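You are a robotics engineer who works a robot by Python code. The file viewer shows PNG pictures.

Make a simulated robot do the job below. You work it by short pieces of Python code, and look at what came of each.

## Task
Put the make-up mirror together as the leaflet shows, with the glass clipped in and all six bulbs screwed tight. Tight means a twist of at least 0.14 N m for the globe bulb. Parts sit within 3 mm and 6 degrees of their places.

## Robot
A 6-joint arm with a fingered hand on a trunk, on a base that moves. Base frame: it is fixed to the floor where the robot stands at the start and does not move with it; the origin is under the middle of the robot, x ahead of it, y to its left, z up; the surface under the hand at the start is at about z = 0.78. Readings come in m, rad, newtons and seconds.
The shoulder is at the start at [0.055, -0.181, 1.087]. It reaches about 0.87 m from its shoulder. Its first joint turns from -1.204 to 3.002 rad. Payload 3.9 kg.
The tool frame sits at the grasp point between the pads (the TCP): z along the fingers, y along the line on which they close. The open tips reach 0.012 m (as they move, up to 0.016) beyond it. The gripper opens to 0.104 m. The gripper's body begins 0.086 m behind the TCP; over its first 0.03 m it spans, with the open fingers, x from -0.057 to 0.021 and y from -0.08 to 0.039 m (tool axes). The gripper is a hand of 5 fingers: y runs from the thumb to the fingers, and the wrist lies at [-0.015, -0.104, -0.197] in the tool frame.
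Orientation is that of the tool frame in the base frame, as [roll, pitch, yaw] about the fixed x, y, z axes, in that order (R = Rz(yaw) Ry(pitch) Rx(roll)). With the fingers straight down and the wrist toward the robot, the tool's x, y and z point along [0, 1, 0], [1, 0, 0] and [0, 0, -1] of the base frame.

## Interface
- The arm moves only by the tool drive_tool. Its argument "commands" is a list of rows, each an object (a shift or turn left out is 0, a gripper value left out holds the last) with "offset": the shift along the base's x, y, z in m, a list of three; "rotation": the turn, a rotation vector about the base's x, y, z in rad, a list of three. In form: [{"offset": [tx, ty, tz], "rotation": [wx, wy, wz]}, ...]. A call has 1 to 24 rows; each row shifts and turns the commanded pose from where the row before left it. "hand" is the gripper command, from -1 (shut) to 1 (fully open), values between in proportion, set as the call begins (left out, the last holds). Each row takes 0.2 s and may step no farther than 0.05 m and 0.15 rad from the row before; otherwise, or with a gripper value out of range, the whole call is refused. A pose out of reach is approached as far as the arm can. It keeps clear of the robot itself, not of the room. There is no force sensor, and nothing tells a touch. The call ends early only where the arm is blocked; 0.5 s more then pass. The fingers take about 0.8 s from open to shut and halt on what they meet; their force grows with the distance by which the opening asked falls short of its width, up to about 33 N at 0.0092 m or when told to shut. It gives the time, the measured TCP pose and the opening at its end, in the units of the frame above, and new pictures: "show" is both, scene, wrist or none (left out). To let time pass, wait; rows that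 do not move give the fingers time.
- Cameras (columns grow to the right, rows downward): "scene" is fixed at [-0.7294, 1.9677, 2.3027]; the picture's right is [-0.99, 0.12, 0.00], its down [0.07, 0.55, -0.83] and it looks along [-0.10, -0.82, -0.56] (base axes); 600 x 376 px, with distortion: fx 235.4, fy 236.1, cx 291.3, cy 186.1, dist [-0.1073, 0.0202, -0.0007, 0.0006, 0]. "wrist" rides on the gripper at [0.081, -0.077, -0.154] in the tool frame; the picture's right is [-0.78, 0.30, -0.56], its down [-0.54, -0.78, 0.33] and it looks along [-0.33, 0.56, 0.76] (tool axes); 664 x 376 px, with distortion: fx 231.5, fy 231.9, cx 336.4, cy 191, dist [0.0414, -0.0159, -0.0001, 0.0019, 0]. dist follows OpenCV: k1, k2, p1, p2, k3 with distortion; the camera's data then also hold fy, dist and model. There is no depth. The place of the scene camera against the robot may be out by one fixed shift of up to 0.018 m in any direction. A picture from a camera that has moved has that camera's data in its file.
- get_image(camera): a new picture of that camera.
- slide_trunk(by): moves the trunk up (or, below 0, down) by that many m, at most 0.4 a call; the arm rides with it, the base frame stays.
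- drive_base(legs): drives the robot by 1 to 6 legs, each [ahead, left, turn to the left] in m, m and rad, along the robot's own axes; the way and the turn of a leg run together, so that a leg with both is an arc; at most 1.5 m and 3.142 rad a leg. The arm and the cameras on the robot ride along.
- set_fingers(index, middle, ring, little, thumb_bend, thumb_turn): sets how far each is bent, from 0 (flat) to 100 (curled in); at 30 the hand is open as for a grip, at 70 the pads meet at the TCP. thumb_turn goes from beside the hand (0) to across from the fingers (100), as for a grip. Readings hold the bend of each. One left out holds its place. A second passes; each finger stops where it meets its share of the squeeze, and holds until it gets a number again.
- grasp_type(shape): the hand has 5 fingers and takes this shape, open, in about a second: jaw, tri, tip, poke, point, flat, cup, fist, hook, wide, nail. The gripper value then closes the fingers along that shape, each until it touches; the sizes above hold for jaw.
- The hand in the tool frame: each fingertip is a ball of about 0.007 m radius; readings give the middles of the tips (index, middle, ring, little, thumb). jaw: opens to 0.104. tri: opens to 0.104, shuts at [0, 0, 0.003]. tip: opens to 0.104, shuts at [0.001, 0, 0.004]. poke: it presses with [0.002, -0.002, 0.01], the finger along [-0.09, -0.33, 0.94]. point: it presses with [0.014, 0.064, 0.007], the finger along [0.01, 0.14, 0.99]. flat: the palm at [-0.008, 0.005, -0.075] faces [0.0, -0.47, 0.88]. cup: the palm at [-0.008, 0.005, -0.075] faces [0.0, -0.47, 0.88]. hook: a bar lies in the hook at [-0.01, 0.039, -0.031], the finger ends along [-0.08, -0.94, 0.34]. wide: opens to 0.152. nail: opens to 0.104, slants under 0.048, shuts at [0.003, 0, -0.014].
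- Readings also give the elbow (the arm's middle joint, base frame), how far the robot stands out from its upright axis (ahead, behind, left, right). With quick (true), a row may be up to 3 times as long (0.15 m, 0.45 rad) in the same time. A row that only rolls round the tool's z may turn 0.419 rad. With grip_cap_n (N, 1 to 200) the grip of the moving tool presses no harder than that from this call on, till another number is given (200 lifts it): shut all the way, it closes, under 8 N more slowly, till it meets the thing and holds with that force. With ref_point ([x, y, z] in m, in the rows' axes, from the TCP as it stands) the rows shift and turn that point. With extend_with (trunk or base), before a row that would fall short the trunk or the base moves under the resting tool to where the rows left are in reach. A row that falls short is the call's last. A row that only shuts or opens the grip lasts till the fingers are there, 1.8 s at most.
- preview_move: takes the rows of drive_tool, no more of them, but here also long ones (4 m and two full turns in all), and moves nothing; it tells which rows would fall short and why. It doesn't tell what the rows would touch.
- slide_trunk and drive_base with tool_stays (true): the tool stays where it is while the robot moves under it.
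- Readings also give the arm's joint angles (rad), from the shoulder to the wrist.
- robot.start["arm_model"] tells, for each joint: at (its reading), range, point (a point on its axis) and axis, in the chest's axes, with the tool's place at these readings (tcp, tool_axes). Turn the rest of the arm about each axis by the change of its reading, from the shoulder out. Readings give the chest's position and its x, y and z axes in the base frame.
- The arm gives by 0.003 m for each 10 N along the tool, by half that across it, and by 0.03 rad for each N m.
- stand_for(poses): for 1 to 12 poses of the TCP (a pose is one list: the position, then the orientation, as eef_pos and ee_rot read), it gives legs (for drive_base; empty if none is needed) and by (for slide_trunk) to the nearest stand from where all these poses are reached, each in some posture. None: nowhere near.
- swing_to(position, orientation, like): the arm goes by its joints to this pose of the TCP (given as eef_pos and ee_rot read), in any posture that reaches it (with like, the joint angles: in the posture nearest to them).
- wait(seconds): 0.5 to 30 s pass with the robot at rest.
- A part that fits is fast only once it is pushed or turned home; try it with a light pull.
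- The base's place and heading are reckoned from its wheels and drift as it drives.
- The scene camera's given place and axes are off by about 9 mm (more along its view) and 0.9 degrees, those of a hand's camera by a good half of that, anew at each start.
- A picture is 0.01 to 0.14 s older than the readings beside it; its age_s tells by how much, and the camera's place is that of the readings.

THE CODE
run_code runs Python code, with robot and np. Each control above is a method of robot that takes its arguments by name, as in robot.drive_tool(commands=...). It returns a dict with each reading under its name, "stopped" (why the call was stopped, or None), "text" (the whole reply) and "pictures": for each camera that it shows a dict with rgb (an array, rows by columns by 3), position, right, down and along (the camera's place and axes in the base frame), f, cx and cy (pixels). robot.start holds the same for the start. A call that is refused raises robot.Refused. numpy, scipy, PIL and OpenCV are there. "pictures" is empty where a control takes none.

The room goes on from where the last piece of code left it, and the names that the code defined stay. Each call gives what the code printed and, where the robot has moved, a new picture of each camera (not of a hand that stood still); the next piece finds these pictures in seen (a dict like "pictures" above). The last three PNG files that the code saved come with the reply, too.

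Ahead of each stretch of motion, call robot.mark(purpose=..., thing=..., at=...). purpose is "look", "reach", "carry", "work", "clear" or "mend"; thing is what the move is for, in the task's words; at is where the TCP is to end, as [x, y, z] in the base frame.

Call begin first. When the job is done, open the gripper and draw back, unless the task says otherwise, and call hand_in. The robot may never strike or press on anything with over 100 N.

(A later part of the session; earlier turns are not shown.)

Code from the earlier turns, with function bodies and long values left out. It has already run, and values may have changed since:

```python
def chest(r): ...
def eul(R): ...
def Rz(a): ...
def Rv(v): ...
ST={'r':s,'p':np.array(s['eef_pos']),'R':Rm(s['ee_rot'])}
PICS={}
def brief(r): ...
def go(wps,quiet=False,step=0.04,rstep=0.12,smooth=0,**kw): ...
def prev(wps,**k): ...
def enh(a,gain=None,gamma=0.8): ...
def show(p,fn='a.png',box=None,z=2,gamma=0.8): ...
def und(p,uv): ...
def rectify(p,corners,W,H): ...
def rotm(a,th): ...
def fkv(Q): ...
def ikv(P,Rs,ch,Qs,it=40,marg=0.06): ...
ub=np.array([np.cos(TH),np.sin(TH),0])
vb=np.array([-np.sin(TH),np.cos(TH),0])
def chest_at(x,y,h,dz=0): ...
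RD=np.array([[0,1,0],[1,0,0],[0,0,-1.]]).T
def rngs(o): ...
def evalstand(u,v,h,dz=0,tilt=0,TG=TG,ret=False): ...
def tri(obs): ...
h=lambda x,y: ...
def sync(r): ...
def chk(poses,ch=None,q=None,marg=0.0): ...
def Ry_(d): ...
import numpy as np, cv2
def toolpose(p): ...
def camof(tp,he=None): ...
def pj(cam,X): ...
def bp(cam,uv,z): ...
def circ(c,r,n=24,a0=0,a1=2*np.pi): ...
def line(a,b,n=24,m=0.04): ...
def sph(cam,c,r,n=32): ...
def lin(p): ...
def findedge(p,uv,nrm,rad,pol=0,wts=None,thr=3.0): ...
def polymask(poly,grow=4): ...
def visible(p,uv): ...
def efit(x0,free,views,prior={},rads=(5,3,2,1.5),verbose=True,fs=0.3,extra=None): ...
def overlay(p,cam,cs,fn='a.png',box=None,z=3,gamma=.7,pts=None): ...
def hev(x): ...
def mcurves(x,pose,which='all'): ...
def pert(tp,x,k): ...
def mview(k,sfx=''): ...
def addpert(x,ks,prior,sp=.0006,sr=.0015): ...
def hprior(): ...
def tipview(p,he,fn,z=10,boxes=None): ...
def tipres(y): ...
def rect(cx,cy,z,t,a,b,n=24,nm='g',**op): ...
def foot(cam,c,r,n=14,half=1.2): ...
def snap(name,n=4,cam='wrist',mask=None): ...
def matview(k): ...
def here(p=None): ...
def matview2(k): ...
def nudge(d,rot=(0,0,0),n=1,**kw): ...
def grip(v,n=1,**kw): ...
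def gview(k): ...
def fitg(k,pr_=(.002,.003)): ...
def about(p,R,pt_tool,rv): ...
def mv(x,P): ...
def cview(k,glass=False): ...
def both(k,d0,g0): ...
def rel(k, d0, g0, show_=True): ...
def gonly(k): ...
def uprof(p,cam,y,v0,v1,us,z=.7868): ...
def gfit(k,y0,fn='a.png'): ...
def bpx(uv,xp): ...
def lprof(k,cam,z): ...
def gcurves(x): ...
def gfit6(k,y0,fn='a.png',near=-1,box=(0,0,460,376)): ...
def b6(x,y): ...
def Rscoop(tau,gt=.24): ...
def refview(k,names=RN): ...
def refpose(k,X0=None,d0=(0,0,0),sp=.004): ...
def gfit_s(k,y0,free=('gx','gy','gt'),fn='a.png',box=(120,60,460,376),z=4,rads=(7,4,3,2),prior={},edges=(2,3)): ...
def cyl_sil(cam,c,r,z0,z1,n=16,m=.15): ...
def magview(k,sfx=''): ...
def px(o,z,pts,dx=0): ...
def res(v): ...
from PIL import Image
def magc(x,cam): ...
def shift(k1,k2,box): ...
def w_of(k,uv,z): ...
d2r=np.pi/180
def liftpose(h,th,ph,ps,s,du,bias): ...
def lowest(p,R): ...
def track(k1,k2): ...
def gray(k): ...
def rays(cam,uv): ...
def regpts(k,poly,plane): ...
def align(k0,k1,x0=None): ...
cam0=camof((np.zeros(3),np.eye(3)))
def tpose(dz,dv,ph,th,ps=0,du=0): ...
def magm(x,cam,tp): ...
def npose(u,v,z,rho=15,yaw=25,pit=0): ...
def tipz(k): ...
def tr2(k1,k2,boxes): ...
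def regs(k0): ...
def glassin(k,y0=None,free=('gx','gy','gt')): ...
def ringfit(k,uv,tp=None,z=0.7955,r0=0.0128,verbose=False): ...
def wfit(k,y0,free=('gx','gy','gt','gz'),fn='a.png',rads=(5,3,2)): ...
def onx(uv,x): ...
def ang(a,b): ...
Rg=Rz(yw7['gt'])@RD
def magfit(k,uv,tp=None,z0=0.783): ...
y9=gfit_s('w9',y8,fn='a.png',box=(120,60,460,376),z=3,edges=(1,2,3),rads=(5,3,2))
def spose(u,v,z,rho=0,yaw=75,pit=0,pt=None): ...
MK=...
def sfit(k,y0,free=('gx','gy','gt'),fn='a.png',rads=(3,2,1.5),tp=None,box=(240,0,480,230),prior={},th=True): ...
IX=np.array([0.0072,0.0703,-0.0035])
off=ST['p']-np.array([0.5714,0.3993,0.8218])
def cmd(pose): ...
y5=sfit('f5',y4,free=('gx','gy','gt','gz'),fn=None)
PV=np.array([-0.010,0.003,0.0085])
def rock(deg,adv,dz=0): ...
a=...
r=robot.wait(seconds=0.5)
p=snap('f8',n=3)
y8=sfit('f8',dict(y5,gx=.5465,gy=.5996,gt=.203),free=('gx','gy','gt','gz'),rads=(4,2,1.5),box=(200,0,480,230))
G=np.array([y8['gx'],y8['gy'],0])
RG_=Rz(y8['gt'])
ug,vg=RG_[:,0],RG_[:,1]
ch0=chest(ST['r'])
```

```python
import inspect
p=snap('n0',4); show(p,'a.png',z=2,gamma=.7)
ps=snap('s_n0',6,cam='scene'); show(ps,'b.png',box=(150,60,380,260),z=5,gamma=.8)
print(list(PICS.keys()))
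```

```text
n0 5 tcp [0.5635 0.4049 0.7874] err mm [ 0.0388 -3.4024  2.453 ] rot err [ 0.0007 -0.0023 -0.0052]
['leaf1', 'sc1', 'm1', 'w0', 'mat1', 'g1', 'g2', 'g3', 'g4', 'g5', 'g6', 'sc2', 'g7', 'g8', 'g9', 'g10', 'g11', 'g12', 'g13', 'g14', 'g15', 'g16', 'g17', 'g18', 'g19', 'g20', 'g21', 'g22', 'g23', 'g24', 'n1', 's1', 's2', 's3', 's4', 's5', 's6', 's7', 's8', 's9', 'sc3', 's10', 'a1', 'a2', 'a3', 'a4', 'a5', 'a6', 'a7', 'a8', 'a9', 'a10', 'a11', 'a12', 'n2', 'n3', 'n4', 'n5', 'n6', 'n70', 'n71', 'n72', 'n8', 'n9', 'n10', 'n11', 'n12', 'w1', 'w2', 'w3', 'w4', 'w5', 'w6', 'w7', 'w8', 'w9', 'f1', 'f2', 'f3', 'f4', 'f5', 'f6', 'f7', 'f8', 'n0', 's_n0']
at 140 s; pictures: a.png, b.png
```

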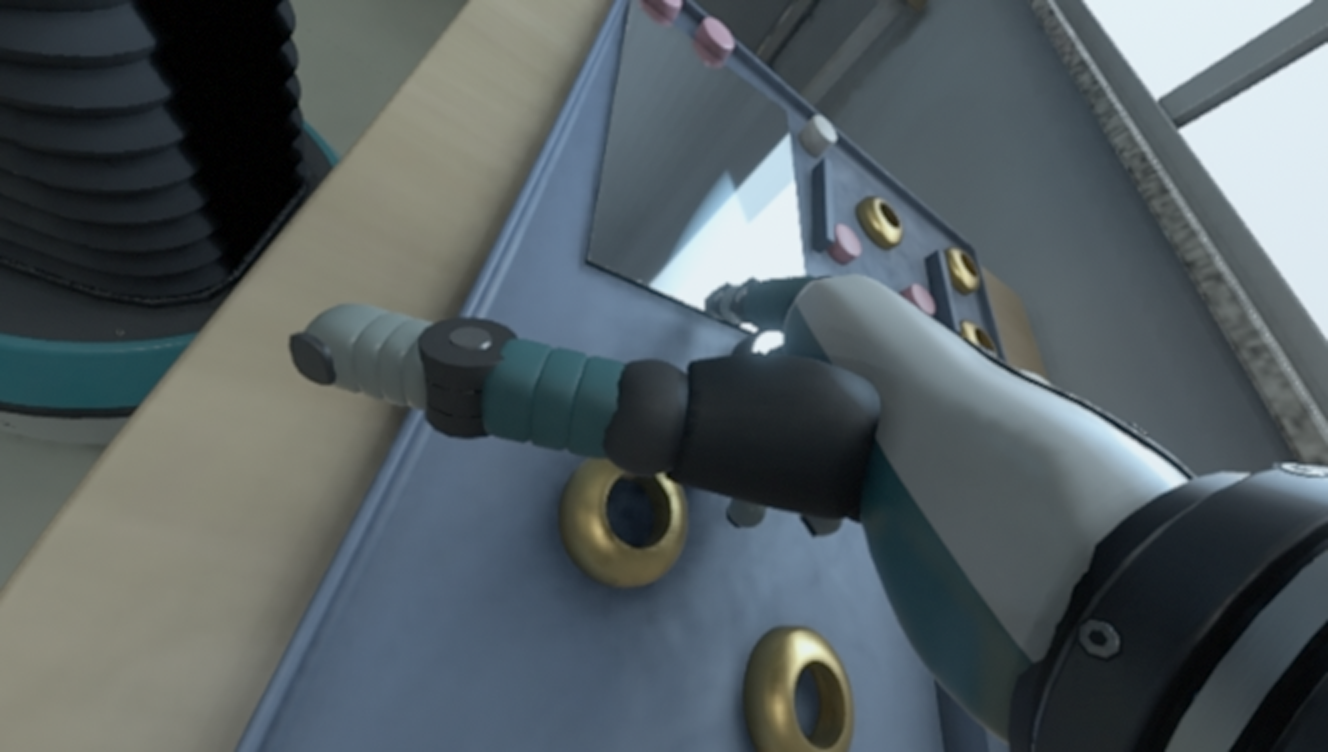

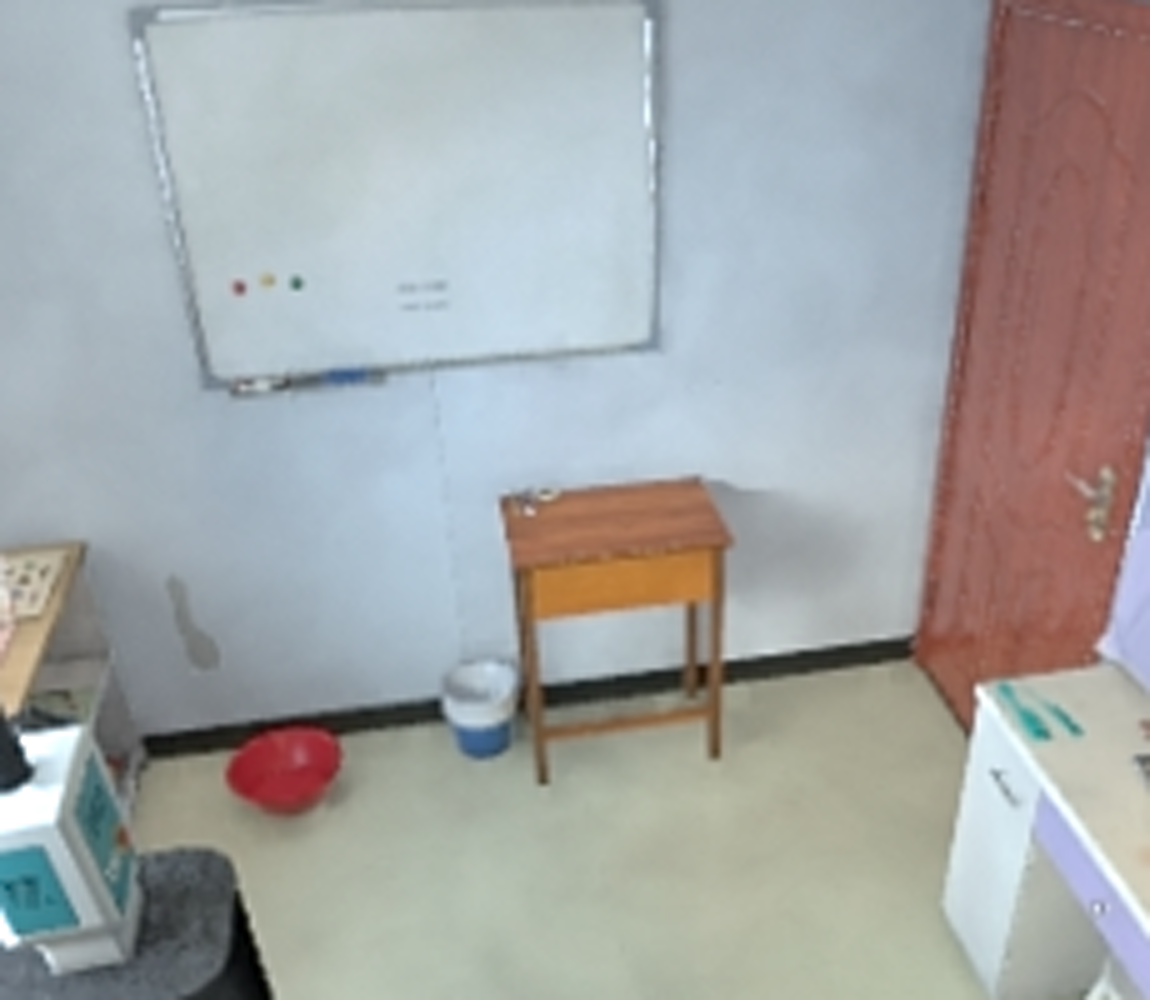

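```python
show(PICS['mat1'],'a.png',z=2,gamma=.7); show(ps,'b.png',box=(0,110,230,330),z=5,gamma=.8); show(PICS['leaf1'],'c.png',z=2,gamma=.8)
```

```text
at 140 s; pictures: a.png, b.png, c.png
```

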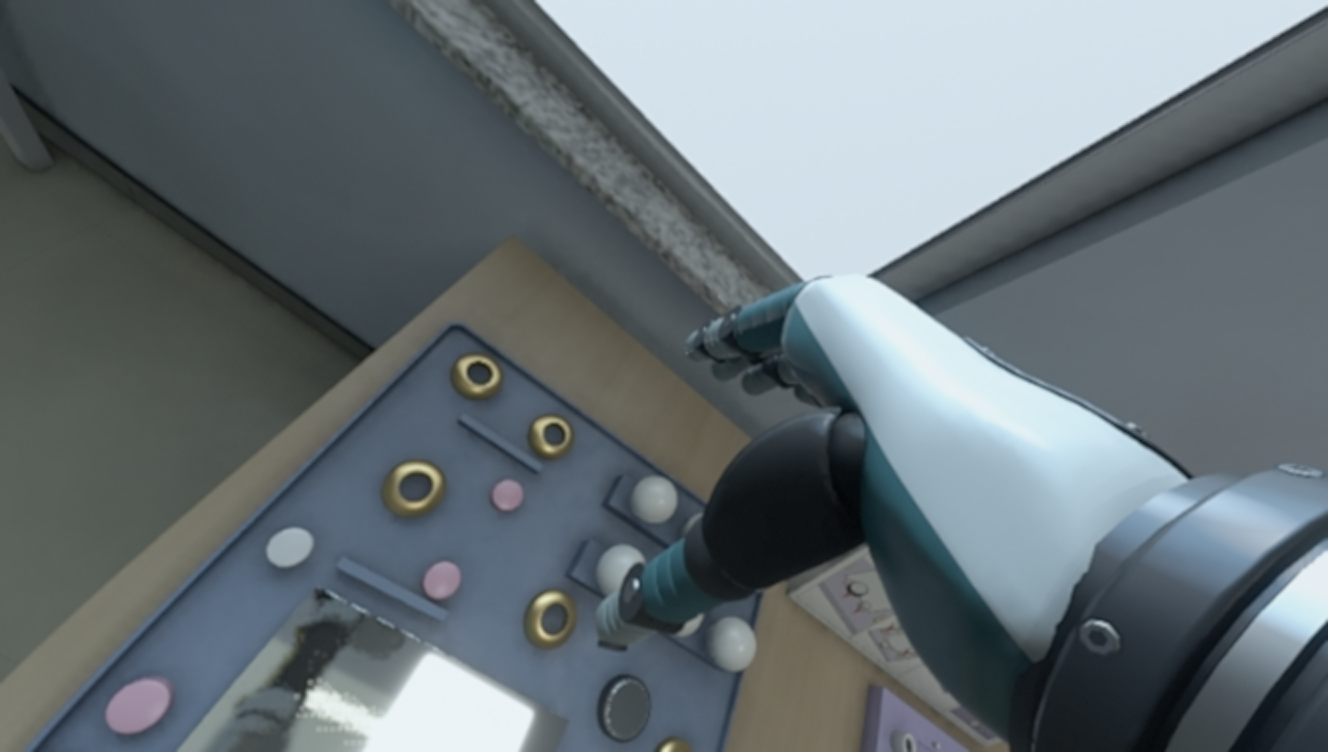

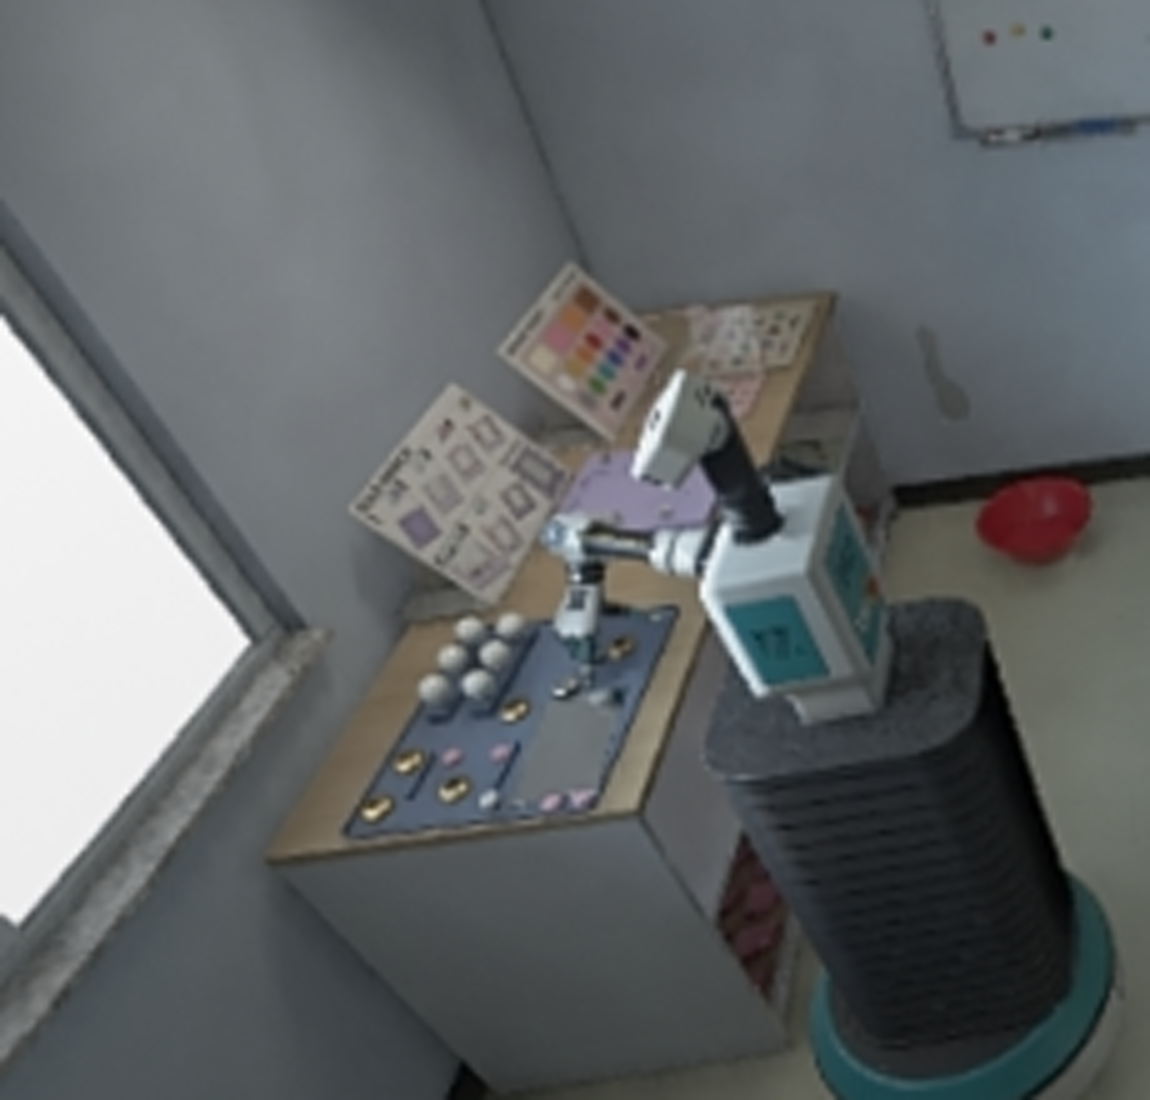

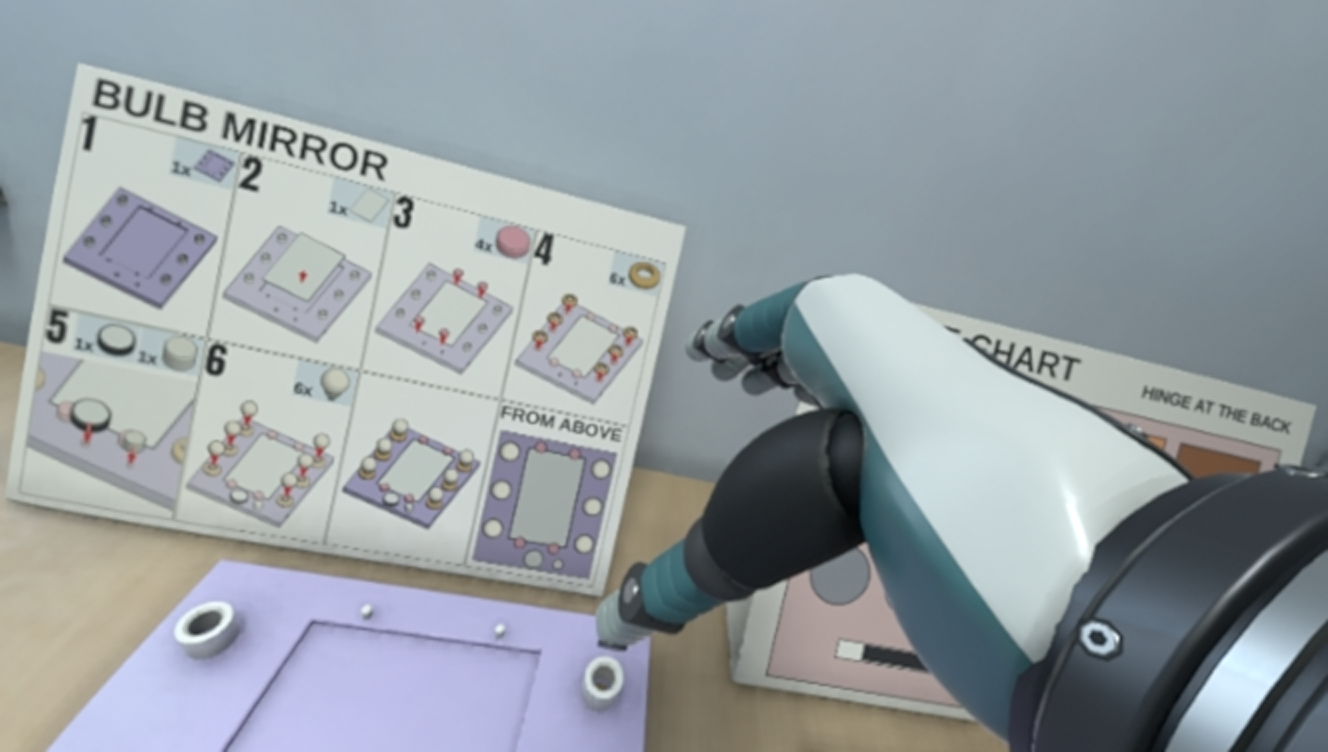

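```python
print(y8,y9,G,ug,vg,IX,PV,off)
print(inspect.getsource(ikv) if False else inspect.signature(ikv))
r=ST['r']; print(r['robot x, y, heading'])
def spose(u,v,z,rho=0,yaw=90,pit=0,pt=None):
    R0=Rz(y8['gt']+yaw*d2r)@RD
    R=Rv(pit*d2r*R0[:,1])@Rv(-rho*d2r*R0[:,0])@R0
    return G+u*ug+v*vg+[0,0,0.783+z]-R@(IX if pt is None else pt),R
bx,by,bh=r['robot x, y, heading']
for du,dv in [(0.03,0),(0.03,-0.04),(0.03,-0.07),(0.02,-0.07)]:
    pp=np.array([bx,by,0])+du*ub+dv*vb
    ch=chest_at(pp[0],pp[1],bh,0.12); print('stand',du,dv,ch[0],chest(r)[0])
    chk([spose(-0.005,-0.123,0.007+max(0,rho+7)*0.0012,rho) for rho in (-8,0,10,18)],ch=ch)
```

```text
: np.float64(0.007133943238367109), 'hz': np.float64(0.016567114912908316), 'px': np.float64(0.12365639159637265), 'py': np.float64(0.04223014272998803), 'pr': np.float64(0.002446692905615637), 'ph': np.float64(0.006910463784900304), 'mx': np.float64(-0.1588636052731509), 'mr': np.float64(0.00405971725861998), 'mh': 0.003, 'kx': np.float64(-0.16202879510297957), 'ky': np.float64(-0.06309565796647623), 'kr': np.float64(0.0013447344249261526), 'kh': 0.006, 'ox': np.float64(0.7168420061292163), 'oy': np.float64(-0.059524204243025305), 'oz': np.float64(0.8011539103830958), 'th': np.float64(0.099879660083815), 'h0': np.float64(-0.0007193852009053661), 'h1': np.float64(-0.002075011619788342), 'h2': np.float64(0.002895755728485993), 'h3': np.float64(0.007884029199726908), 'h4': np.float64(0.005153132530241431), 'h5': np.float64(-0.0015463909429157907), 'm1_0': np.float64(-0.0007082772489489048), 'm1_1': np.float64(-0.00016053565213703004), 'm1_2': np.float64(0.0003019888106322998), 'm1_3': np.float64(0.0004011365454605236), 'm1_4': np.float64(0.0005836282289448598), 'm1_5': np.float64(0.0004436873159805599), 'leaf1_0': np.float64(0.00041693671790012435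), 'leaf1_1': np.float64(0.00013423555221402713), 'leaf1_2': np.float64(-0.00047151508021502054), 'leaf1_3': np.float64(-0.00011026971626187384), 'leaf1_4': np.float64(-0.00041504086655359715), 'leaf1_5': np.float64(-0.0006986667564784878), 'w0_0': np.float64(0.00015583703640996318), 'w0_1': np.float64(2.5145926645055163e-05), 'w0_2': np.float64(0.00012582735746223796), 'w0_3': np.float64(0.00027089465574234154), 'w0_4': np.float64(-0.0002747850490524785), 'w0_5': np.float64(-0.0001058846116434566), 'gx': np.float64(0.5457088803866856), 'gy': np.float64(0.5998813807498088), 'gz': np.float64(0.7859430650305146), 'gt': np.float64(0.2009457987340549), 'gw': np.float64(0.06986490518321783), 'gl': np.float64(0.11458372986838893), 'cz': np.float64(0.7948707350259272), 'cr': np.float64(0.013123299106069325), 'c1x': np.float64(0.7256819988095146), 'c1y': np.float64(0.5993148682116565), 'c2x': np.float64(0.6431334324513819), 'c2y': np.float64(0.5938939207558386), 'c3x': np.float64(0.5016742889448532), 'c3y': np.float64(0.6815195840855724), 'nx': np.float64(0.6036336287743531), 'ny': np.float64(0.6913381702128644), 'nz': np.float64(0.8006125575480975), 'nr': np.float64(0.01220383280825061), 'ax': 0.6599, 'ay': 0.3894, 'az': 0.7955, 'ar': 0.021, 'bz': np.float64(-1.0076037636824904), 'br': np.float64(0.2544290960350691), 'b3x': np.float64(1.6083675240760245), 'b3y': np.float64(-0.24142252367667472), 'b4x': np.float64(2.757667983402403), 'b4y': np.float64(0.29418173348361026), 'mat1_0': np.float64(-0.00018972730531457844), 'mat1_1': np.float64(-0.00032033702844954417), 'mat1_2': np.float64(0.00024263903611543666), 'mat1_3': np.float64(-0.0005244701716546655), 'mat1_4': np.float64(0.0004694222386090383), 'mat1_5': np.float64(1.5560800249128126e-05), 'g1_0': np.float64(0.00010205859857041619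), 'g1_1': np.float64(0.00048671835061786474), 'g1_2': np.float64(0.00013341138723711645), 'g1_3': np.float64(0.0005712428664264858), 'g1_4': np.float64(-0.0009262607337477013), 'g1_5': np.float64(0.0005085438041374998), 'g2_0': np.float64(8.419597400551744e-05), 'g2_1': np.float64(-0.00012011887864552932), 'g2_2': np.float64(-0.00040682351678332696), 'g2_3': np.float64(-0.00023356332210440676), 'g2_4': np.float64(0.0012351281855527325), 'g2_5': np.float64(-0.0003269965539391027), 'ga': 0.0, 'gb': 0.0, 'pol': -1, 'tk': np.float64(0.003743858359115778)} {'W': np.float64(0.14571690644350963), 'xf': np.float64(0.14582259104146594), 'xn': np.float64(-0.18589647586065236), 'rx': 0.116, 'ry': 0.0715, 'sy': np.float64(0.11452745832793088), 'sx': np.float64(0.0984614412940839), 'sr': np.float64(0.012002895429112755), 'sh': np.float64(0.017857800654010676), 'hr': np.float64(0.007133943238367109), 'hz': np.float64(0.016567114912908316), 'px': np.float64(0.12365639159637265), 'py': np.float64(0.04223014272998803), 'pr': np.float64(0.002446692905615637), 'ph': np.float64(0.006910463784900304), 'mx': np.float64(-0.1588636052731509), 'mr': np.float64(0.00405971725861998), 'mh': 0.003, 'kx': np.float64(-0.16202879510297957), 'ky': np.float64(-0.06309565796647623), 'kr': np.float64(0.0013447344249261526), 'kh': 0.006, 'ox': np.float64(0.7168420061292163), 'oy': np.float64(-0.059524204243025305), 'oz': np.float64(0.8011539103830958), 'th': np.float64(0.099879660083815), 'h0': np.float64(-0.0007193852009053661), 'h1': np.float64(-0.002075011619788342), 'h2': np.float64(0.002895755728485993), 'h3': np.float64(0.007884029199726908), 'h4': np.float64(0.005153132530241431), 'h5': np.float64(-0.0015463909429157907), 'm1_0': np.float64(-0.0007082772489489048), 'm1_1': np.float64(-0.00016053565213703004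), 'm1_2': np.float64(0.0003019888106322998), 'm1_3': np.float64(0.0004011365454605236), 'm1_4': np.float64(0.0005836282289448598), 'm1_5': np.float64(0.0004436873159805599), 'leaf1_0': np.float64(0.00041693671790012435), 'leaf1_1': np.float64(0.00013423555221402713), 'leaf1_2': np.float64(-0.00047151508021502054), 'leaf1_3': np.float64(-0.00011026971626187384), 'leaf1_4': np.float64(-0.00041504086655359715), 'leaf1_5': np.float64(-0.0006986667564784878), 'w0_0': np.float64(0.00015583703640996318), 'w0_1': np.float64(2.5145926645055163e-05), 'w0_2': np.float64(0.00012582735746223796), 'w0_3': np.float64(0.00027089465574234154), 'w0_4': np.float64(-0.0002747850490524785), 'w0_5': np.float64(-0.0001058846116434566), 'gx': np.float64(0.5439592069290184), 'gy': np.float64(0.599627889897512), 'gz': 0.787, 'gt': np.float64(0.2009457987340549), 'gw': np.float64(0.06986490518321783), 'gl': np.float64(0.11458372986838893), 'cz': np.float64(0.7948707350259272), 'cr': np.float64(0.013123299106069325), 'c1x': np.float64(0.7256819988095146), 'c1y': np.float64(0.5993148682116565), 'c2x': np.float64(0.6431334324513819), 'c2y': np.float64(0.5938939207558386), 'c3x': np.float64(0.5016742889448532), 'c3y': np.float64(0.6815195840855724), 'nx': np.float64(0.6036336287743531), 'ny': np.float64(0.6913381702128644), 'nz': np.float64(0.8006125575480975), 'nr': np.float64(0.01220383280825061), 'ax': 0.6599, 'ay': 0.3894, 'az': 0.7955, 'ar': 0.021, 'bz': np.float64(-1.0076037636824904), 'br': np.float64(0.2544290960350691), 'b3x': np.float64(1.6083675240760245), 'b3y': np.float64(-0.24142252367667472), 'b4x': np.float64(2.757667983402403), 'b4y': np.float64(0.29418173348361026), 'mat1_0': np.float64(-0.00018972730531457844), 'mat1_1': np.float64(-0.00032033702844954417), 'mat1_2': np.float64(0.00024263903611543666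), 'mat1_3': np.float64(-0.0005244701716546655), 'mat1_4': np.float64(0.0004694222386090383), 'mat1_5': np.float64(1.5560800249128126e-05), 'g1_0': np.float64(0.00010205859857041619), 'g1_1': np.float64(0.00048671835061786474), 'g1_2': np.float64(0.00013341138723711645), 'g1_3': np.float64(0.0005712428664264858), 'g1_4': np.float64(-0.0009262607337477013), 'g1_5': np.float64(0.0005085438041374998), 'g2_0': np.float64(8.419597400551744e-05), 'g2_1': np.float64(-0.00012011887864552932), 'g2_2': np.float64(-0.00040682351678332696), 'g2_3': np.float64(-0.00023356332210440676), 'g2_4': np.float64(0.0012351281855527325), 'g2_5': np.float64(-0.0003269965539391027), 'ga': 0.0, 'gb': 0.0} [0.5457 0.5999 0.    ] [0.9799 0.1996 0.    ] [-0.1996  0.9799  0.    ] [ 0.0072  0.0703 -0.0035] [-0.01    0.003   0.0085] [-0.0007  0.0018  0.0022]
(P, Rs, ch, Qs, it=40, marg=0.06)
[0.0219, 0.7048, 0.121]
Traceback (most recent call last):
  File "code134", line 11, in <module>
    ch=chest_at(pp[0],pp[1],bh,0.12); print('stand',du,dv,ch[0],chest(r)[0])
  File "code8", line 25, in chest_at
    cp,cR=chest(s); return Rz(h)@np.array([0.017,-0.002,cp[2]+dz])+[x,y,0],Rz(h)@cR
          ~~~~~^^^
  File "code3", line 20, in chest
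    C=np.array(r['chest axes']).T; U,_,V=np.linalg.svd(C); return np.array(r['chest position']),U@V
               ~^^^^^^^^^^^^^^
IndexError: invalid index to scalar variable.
at 140 s; pictures: none, as the robot has not moved
```

```python
def chest_at(x,y,h,dz=0,r=None):
    r=r or ST['r']; cp,cR=chest(r); bx,by,bh=r['robot x, y, heading']
    loc=Rz(-bh)@(cp-[bx,by,0]); return Rz(h)@loc+[x,y,dz],Rz(h-bh)@cR
print(chest(robot.start), robot.start['trunk travel left (down, up)'])
for du,dv,dh in [(0.03,0,0),(0.03,-0.04,0),(0.03,-0.07,0),(0.02,-0.07,0),(0.03,-0.04,0.1)]:
    pp=np.array([bx,by,0])+du*ub+dv*vb
    ch=chest_at(pp[0],pp[1],bh+dh); print('stand',du,dv,dh)
    chk([spose(-0.005,-0.123,0.007+max(0,rho+7)*0.0012,rho) for rho in (-8,0,10,18)],ch=ch)
print([ (j['range']) for j in robot.start['arm_model']['joints']] if 'joints' in robot.start['arm_model'] else robot.start['arm_model'])
```

```text
(array([ 0.0192, -0.0047,  1.0942]), array([[ 0.9847,  0.    ,  0.174 ],
       [ 0.0007,  1.    , -0.004 ],
       [-0.174 ,  0.0041,  0.9847]])) [-0.2, 0.257]
stand 0.03 0 0
[0.586 0.411 0.796] [ 0.7   0.41  0.    1.14  0.86 -1.91 -1.68] OK
[0.586 0.411 0.795] [ 0.76  0.45  0.    0.99  0.99 -1.9  -1.74] OK
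[0.586 0.413 0.795] [ 0.89  0.47  0.    0.68  1.08 -1.9  -1.88] OK
[0.586 0.415 0.795] [ 0.98  0.49  0.    0.46  1.13 -1.91 -1.99] FAIL 0.014
stand 0.03 -0.04 0
[0.586 0.411 0.796] [ 0.66  0.35  0.    1.25  0.83 -1.93 -1.6 ] OK
[0.586 0.411 0.795] [ 0.69  0.4   0.    1.13  0.99 -1.91 -1.63] OK
[0.586 0.413 0.795] [ 0.76  0.44  0.    0.94  1.15 -1.9  -1.71] OK
[0.586 0.415 0.795] [ 0.87  0.45  0.    0.69  1.21 -1.91 -1.84] OK
stand 0.03 -0.07 0
[0.586 0.411 0.796] [ 0.63  0.29  0.    1.31  0.79 -1.94 -1.55] OK
[0.586 0.411 0.795] [ 0.66  0.35  0.    1.22  0.97 -1.91 -1.57] OK
[0.586 0.413 0.795] [ 0.71  0.4   0.    1.06  1.16 -1.89 -1.63] OK
[0.586 0.415 0.795] [ 0.77  0.42  0.    0.89  1.26 -1.9  -1.71] OK
stand 0.02 -0.07 0
[0.586 0.411 0.796] [ 0.67  0.28  0.    1.24  0.77 -1.92 -1.57] OK
[0.586 0.411 0.795] [ 0.7   0.33  0.    1.15  0.94 -1.9  -1.6 ] OK
[0.586 0.413 0.795] [ 0.76  0.38  0.    0.98  1.12 -1.89 -1.67] OK
[0.586 0.415 0.795] [ 0.84  0.4   0.    0.77  1.21 -1.89 -1.77] OK
stand 0.03 -0.04 0.1
[0.586 0.411 0.796] [ 0.53  0.51  0.    1.37  1.   -1.88 -1.5 ] OK
[0.586 0.411 0.795] [ 0.56  0.56  0.    1.26  1.16 -1.85 -1.54] OK
[0.586 0.413 0.795] [ 0.61  0.59  0.    1.09  1.33 -1.85 -1.63] OK
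[0.586 0.415 0.795] [ 0.69  0.59  0.    0.9   1.41 -1.88 -1.73] OK
{'at': [0.60703, 1.18787, 0.0, 1.82649, 1.14686, -1.45944, 0.23649], 'range': [[-1.15192, 2.96706], [-0.40143, 2.56563], [0.0, 0.0], [0.03491, 2.51327], [-2.86234, 2.86234], [-2.00713, 2.00713], [-3.00197, 3.00197]], 'point': [[0.0379, -0.1072, 0.0013], [0.0379, -0.1769, 0.0015], [0.059, -0.2691, -0.0285], [0.1328, -0.4843, -0.0816], [0.217, -0.4881, -0.0249], [0.3792, -0.4993, 0.1159], [0.4195, -0.4996, 0.0784]], 'axis': [[-0.0007, -1.0, 0.004], [-0.8204, -0.0017, -0.5718], [0.0, 0.0, 0.0], [-0.5306, -0.3702, 0.7625], [0.7399, 0.2366, 0.6298], [0.1587, -0.9711, 0.1784], [0.732, -0.0056, -0.6813]], 'slides': [False, False, False, False, False, False, False], 'tcp': [0.5165, -0.4857, -0.0602], 'tool_axes': [[0.001, 1.0, -0.0071], [0.9847, 0.0002, 0.1745], [0.1745, -0.0071, -0.9846]]}
at 140 s; pictures: none, as the robot has not moved
```

```python
pt,Rt=spose(-0.005,-0.132,0.007+0.010,-2)
robot.mark(purpose='mend',thing='glass',at=pt.tolist())
r=nudge([0,-0.002,0.018],n=2)
r=robot.set_fingers(index=22); ST['r']=r; print(r['bend'],r['fingertips'])
d=0.03*ub-0.04*vb; dl=Rz(-bh)@d
r=robot.drive_base(legs=[[float(dl[0]),float(dl[1]),0.0]],tool_stays=True); sync(r); print(r['text'])
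prev([(pt,Rt)])
```

```text
t 141.0 pos [0.5644, 0.4054, 0.7992] rot [3.099, -0.042, 3.06] gap 0.1421 q [0.681, 0.513, 0.0, 1.101, 1.121, -1.78, -1.435] stopped None
[22.0, 72.0, 80.0, 91.0, 34.0, 19.0] [[0.007, 0.0699, -0.0025], [-0.0112, 0.0034, 0.001], [-0.025, -0.0105, -0.0184], [-0.0311, -0.0147, -0.0488], [0.0985, -0.0421, -0.0543]]
time: 143.8
eef_pos: [0.5626, 0.4036, 0.799]
ee_rot: [3.1, -0.042, 3.059]
finger_gap: 0.1383
shape: fingers
bend: [22.0, 72.0, 80.0, 91.0, 34.0, 19.0]
fingertips: [[0.007, 0.0699, -0.0025], [-0.0112, 0.0034, 0.001], [-0.025, -0.0105, -0.0184], [-0.0311, -0.0147, -0.0488], [0.0985, -0.0421, -0.0543]]
joint angles: [0.494, 0.517, 0.0, 1.415, 1.187, -1.765, -1.257]
elbow: [0.2655, 0.3417, 0.9655]
trunk travel left (down, up): [-0.319, 0.138]
robot x, y, heading: [0.0515, 0.6676, 0.115]
stands out: [0.546, 0.309, 0.284, 0.483]
chest position: [0.0363, 0.6604, 1.2148]
chest axes: [[0.9918, 0.1168, -0.0525], [-0.1169, 0.9931, 0.0027], [0.0525, 0.0034, 0.9986]]
3 every row is in reach
fingertips at the last pose, as now bent (base frame): [[0.569, 0.471, 0.799], [0.6, 0.409, 0.799], [0.616, 0.398, 0.819], [0.622, 0.398, 0.849], [0.5, 0.344, 0.855]]
at 144 s; pictures: scene, wrist
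```

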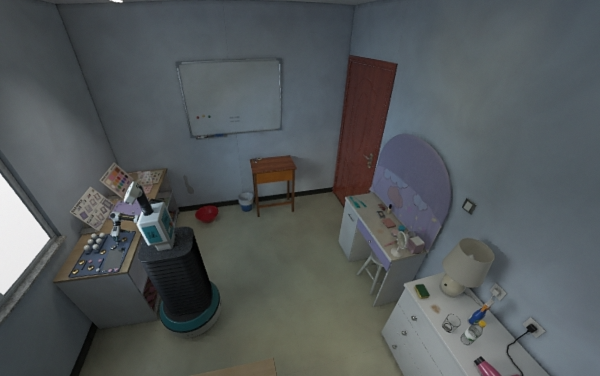

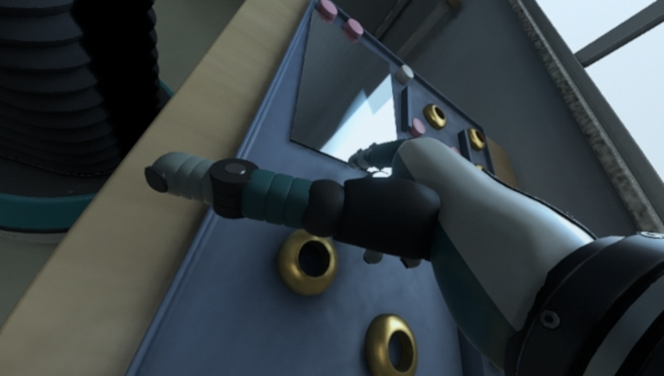

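```python
robot.mark(purpose='reach',thing='glass',at=pt.tolist())
go([(pt,Rt)],rstep=0.08)
p=snap('h1',5); show(p,'b.png',z=2,gamma=.7)
yy=dict(y8); yy['gz']=0.7865
print(MK.shape if hasattr(MK,'shape') else MK)
y10=sfit('h1',yy,box=(240,0,520,230))
print({k:round(float(y10[k]),4) for k in ('gx','gy','gz','gt')})
```

```text
t 145.1 pos [0.5893, 0.4041, 0.8004] rot [-3.105, -0.003, -2.938] gap 0.1384 q [0.689, 0.398, 0.0, 1.176, 0.96, -1.929, -1.611] stopped None
  err mm [1.0412 2.0866 1.4444] rad [-0.0023  0.0026  0.0026]
h1 6 tcp [0.5878 0.4018 0.7984] err mm [-0.4777 -0.1876 -0.56  ] rot err [-0.0041  0.0065  0.0002]
(376, 664)
n 192 med|r| 0.279 rms 0.454
  gx=545.67(0.10) gy=597.62(0.16) gt=201.15(1.63)
[[-4.9, -130.3, 11.8], [13.3, -196.9, 10.7], [27.3, -210.1, 30.5]]
{'gx': 0.5457, 'gy': 0.5976, 'gz': 0.7865, 'gt': 0.2011}
at 145 s; pictures: scene, wrist, b.png, a.png
```

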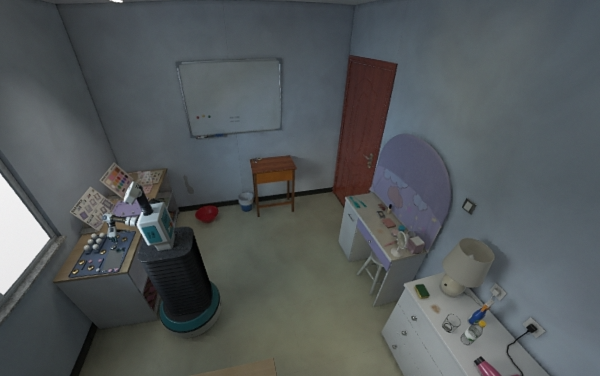

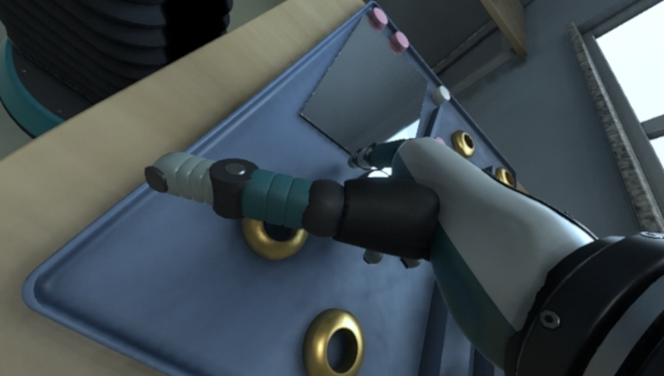

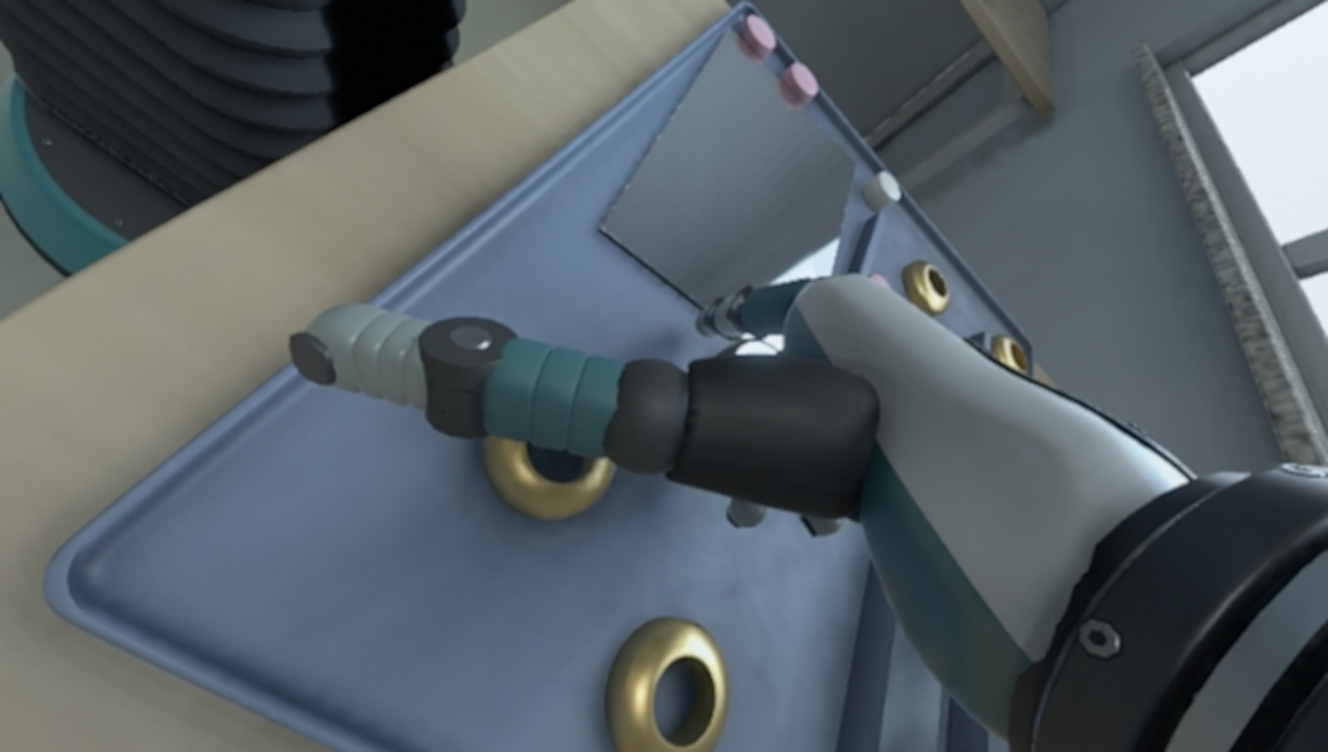

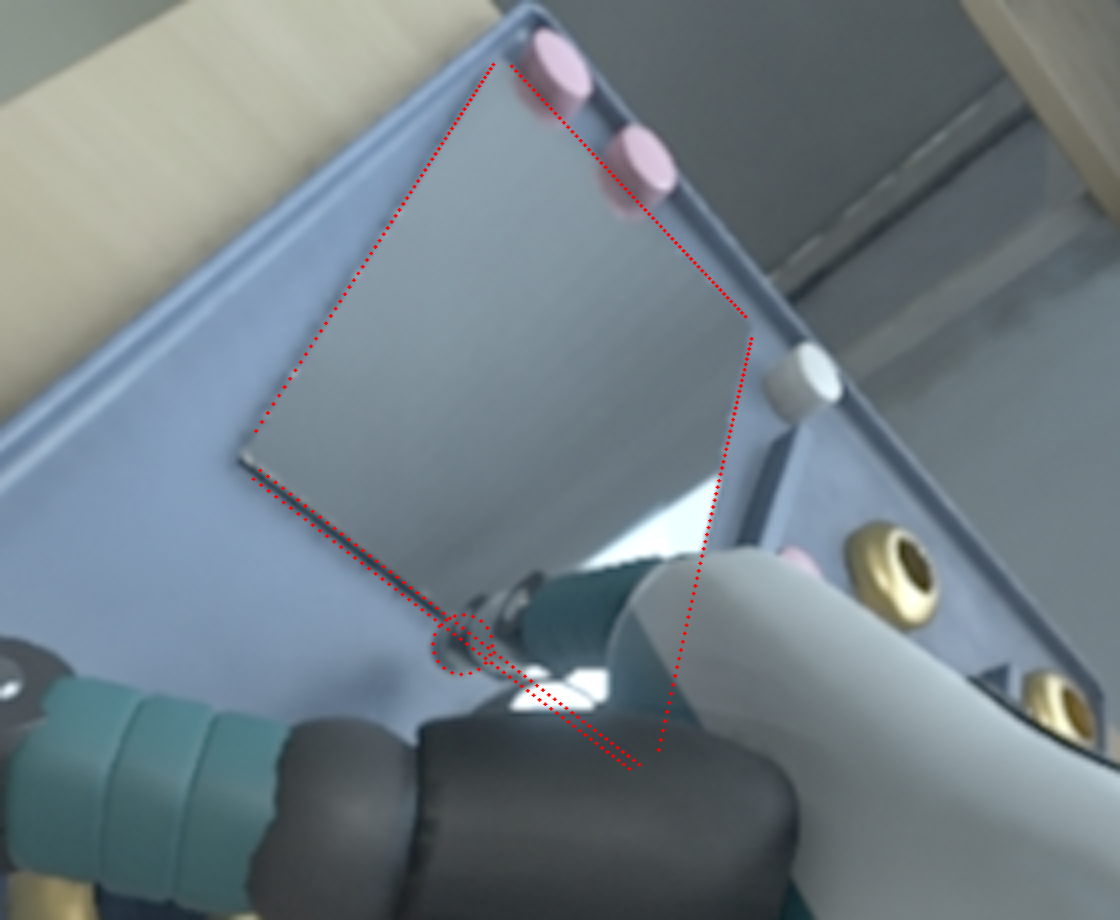

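```python
y8=dict(y10); G=np.array([y8['gx'],y8['gy'],0]); ug=Rz(y8['gt'])[:,0]; vg=Rz(y8['gt'])[:,1]
r=nudge(0.005*vg+[0,0,-0.004],n=1)
r=nudge([0,0,-0.0115],n=2)
print(r['bend'],r['fingertips'])
p=snap('h2',5)
y11=sfit('h2',y10,box=(240,0,520,230))
```

```text
t 145.9 pos [0.587, 0.4093, 0.796] rot [-3.105, -0.003, -2.94] gap 0.1384 q [0.675, 0.387, 0.0, 1.187, 0.953, -1.92, -1.606] stopped None
t 146.8 pos [0.5878, 0.4106, 0.788] rot [-3.107, 0.006, -2.942] gap 0.1385 q [0.677, 0.384, 0.0, 1.159, 0.948, -1.899, -1.632] stopped None
[22.0, 73.0, 80.0, 91.0, 34.0, 19.0] [[0.007, 0.0699, -0.0025], [-0.0098, 0.0008, -0.0017], [-0.025, -0.0105, -0.0184], [-0.0311, -0.0147, -0.0488], [0.0985, -0.0421, -0.0543]]
h2 6 tcp [0.5858 0.4092 0.7882] err mm [-1.4529  2.3192  4.7491] rot err [ 0.0011 -0.0024  0.    ]
n 194 med|r| 0.181 rms 0.358
  gx=544.91(0.10) gy=599.29(0.14) gt=202.46(1.52)
[[-5.1, -124.4, 1.8], [11.6, -193.6, 3.4], [26.8, -204.3, 20.5]]
at 147 s; pictures: scene, wrist, a.png
```

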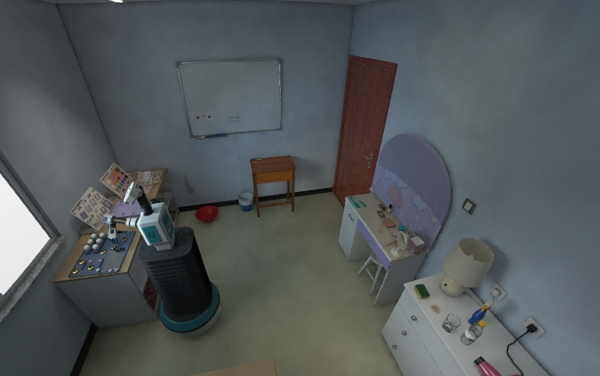

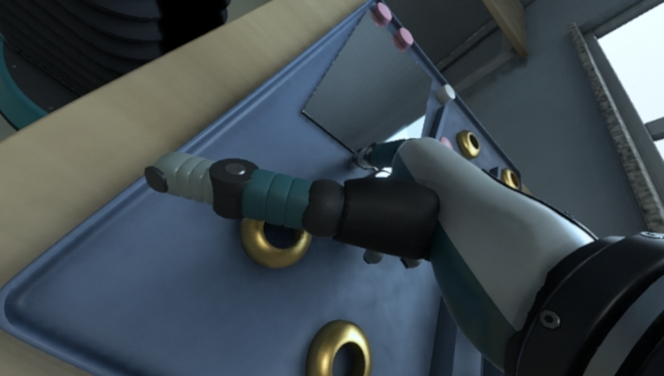

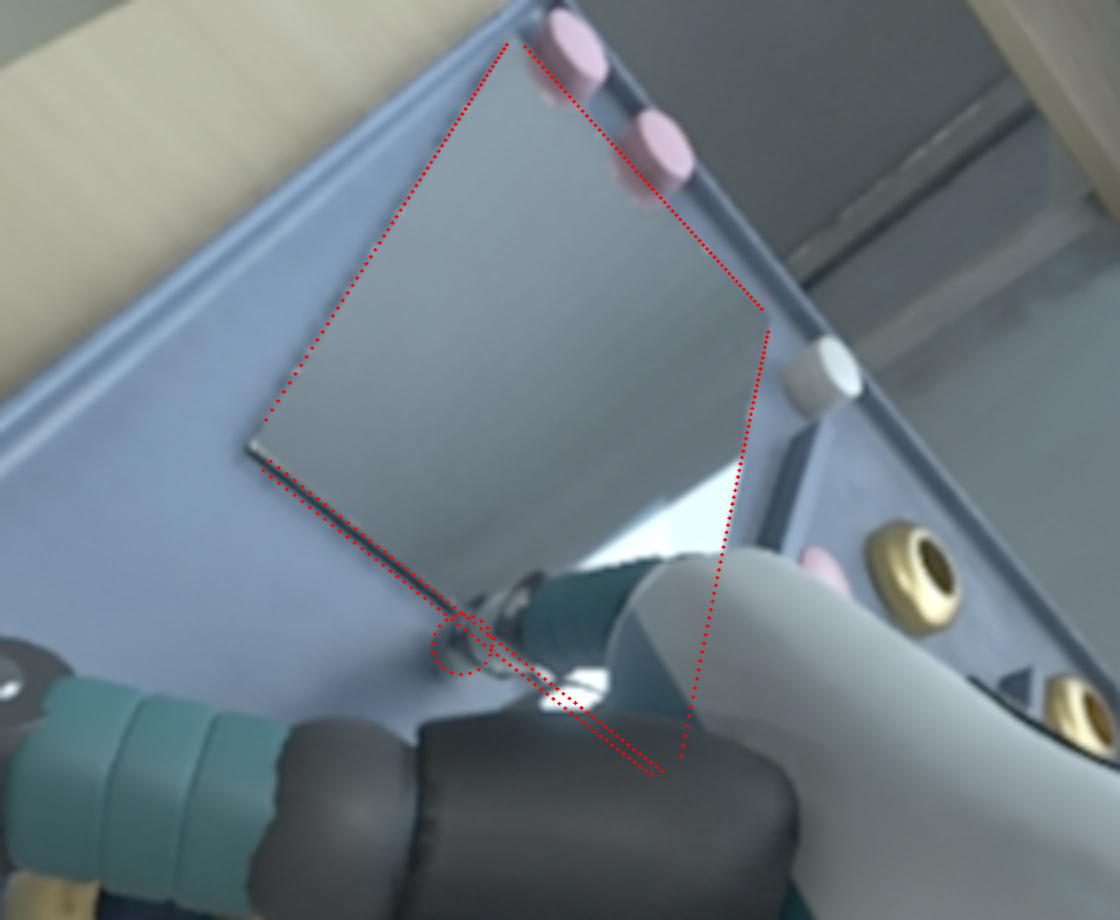

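```python
PV=np.array([-0.0098,0.0,0.007])
p_,R_=about(ST['p'],ST['R'],PV,-2.0*d2r*ug)
r=go([(p_,R_)]); print(r['bend'],r['fingertips'])
p=snap('h3',5)
y11=sfit('h3',y10,box=(320,120,420,200))
```

```text
t 147.6 pos [0.5896, 0.4081, 0.7907] rot [-3.081, 0.006, -2.941] gap 0.1381 q [0.672, 0.379, 0.0, 1.183, 0.922, -1.902, -1.621] stopped None
  err mm [2.389  0.9483 7.2573] rad [ 0.0102 -0.004  -0.0003]
[22.0, 73.0, 80.0, 91.0, 34.0, 19.0] [[0.007, 0.0675, -0.0019], [-0.0115, 0.0023, -0.0006], [-0.025, -0.0105, -0.0184], [-0.0311, -0.0147, -0.0488], [0.0985, -0.0421, -0.0543]]
h3 6 tcp [0.5864 0.4067 0.7897] err mm [-0.7746 -0.4157  6.2484] rot err [ 0.0076 -0.0036 -0.0015]
n 194 med|r| 0.264 rms 0.427
  gx=545.84(0.09) gy=598.08(0.15) gt=200.46(1.59)
[[-5.2, -128.1, 0.8], [13.2, -193.3, 3.7], [26.6, -204.9, 22.3]]
at 148 s; pictures: scene, wrist, a.png
```

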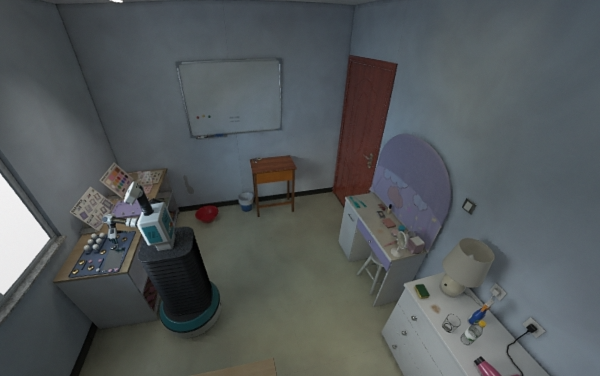

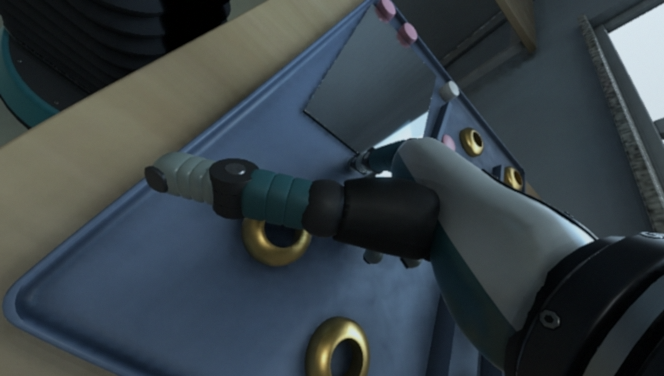

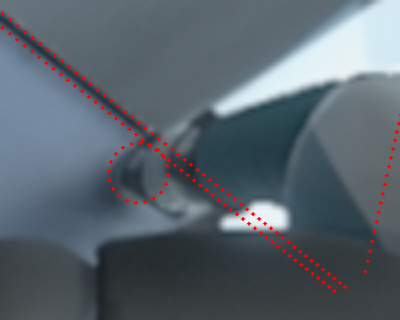

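```python
robot.mark(purpose='work',thing='glass',at=(ST['p']+0.006*vg).tolist())
r=nudge(0.006*vg,n=1); print(r['bend'],r['fingertips'])
p=snap('h4',5); y11=sfit('h4',y10,fn=None)
r=robot.set_fingers(index=15); ST['r']=r; print(r['bend'],r['fingertips'])
p=snap('h5',5); y11=sfit('h5',y10,box=(240,0,520,230))
BX=[('ring',(445,122,490,165)),('c3',(395,20,425,50)),('knob',(437,78,465,103)),('r1',(305,315,372,372)),('win',(385,112,425,135))]
tr2('h3','h4',BX); tr2('h4','h5',BX)
```

```text
t 148.3 pos [0.589, 0.4112, 0.7903] rot [-3.075, 0.009, -2.939] gap 0.1398 q [0.663, 0.37, 0.0, 1.203, 0.909, -1.904, -1.614] stopped None
[19.0, 73.0, 80.0, 91.0, 34.0, 19.0] [[0.0079, 0.0729, -0.0046], [-0.0095, 0.0008, -0.001], [-0.025, -0.0105, -0.0184], [-0.0311, -0.0147, -0.0488], [0.0985, -0.0421, -0.0543]]
h4 6 tcp [0.587  0.4089 0.7889] err mm [ 0.9825 -4.1529  5.4736] rot err [ 0.0017 -0.0053 -0.0003]
n 195 med|r| 0.211 rms 0.315
  gx=546.28(0.10) gy=598.42(0.14) gt=203.17(1.76)
[[-6.1, -120.8, 1.9], [11.1, -193.0, 3.4], [26.5, -203.1, 21.6]]
[19.0, 73.0, 80.0, 91.0, 34.0, 19.0] [[0.0027, 0.0742, -0.0046], [-0.0108, 0.002, -0.0009], [-0.025, -0.0105, -0.0184], [-0.0311, -0.0147, -0.0488], [0.0985, -0.0421, -0.0543]]
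h5 6 tcp [0.5855 0.4112 0.7897] err mm [-0.529  -1.783   6.2297] rot err [-0.002  -0.0061  0.0052]
n 189 med|r| 0.308 rms 0.549
  gx=548.48(0.15) gy=602.11(0.17) gt=217.73(1.74)
[[-6.9, -120.0, 2.3], [5.7, -192.4, 4.0], [19.7, -203.8, 22.4]]
   ring [1.13 0.34] 0.997;   c3 [ 1.36 -1.37] 0.998;   knob [ 1.52 -0.28] 0.997;   r1 [-1.85  2.89] 0.998;   win [ 1.01 -1.02] 1.0;
   ring [1.63 1.26] 0.998;   c3 [2.18 1.07] 0.997;   knob [1.86 1.24] 0.998;   r1 [0.47 0.25] 1.0;   win [0.7  1.18] 0.998;
at 150 s; pictures: scene, wrist, a.png
```

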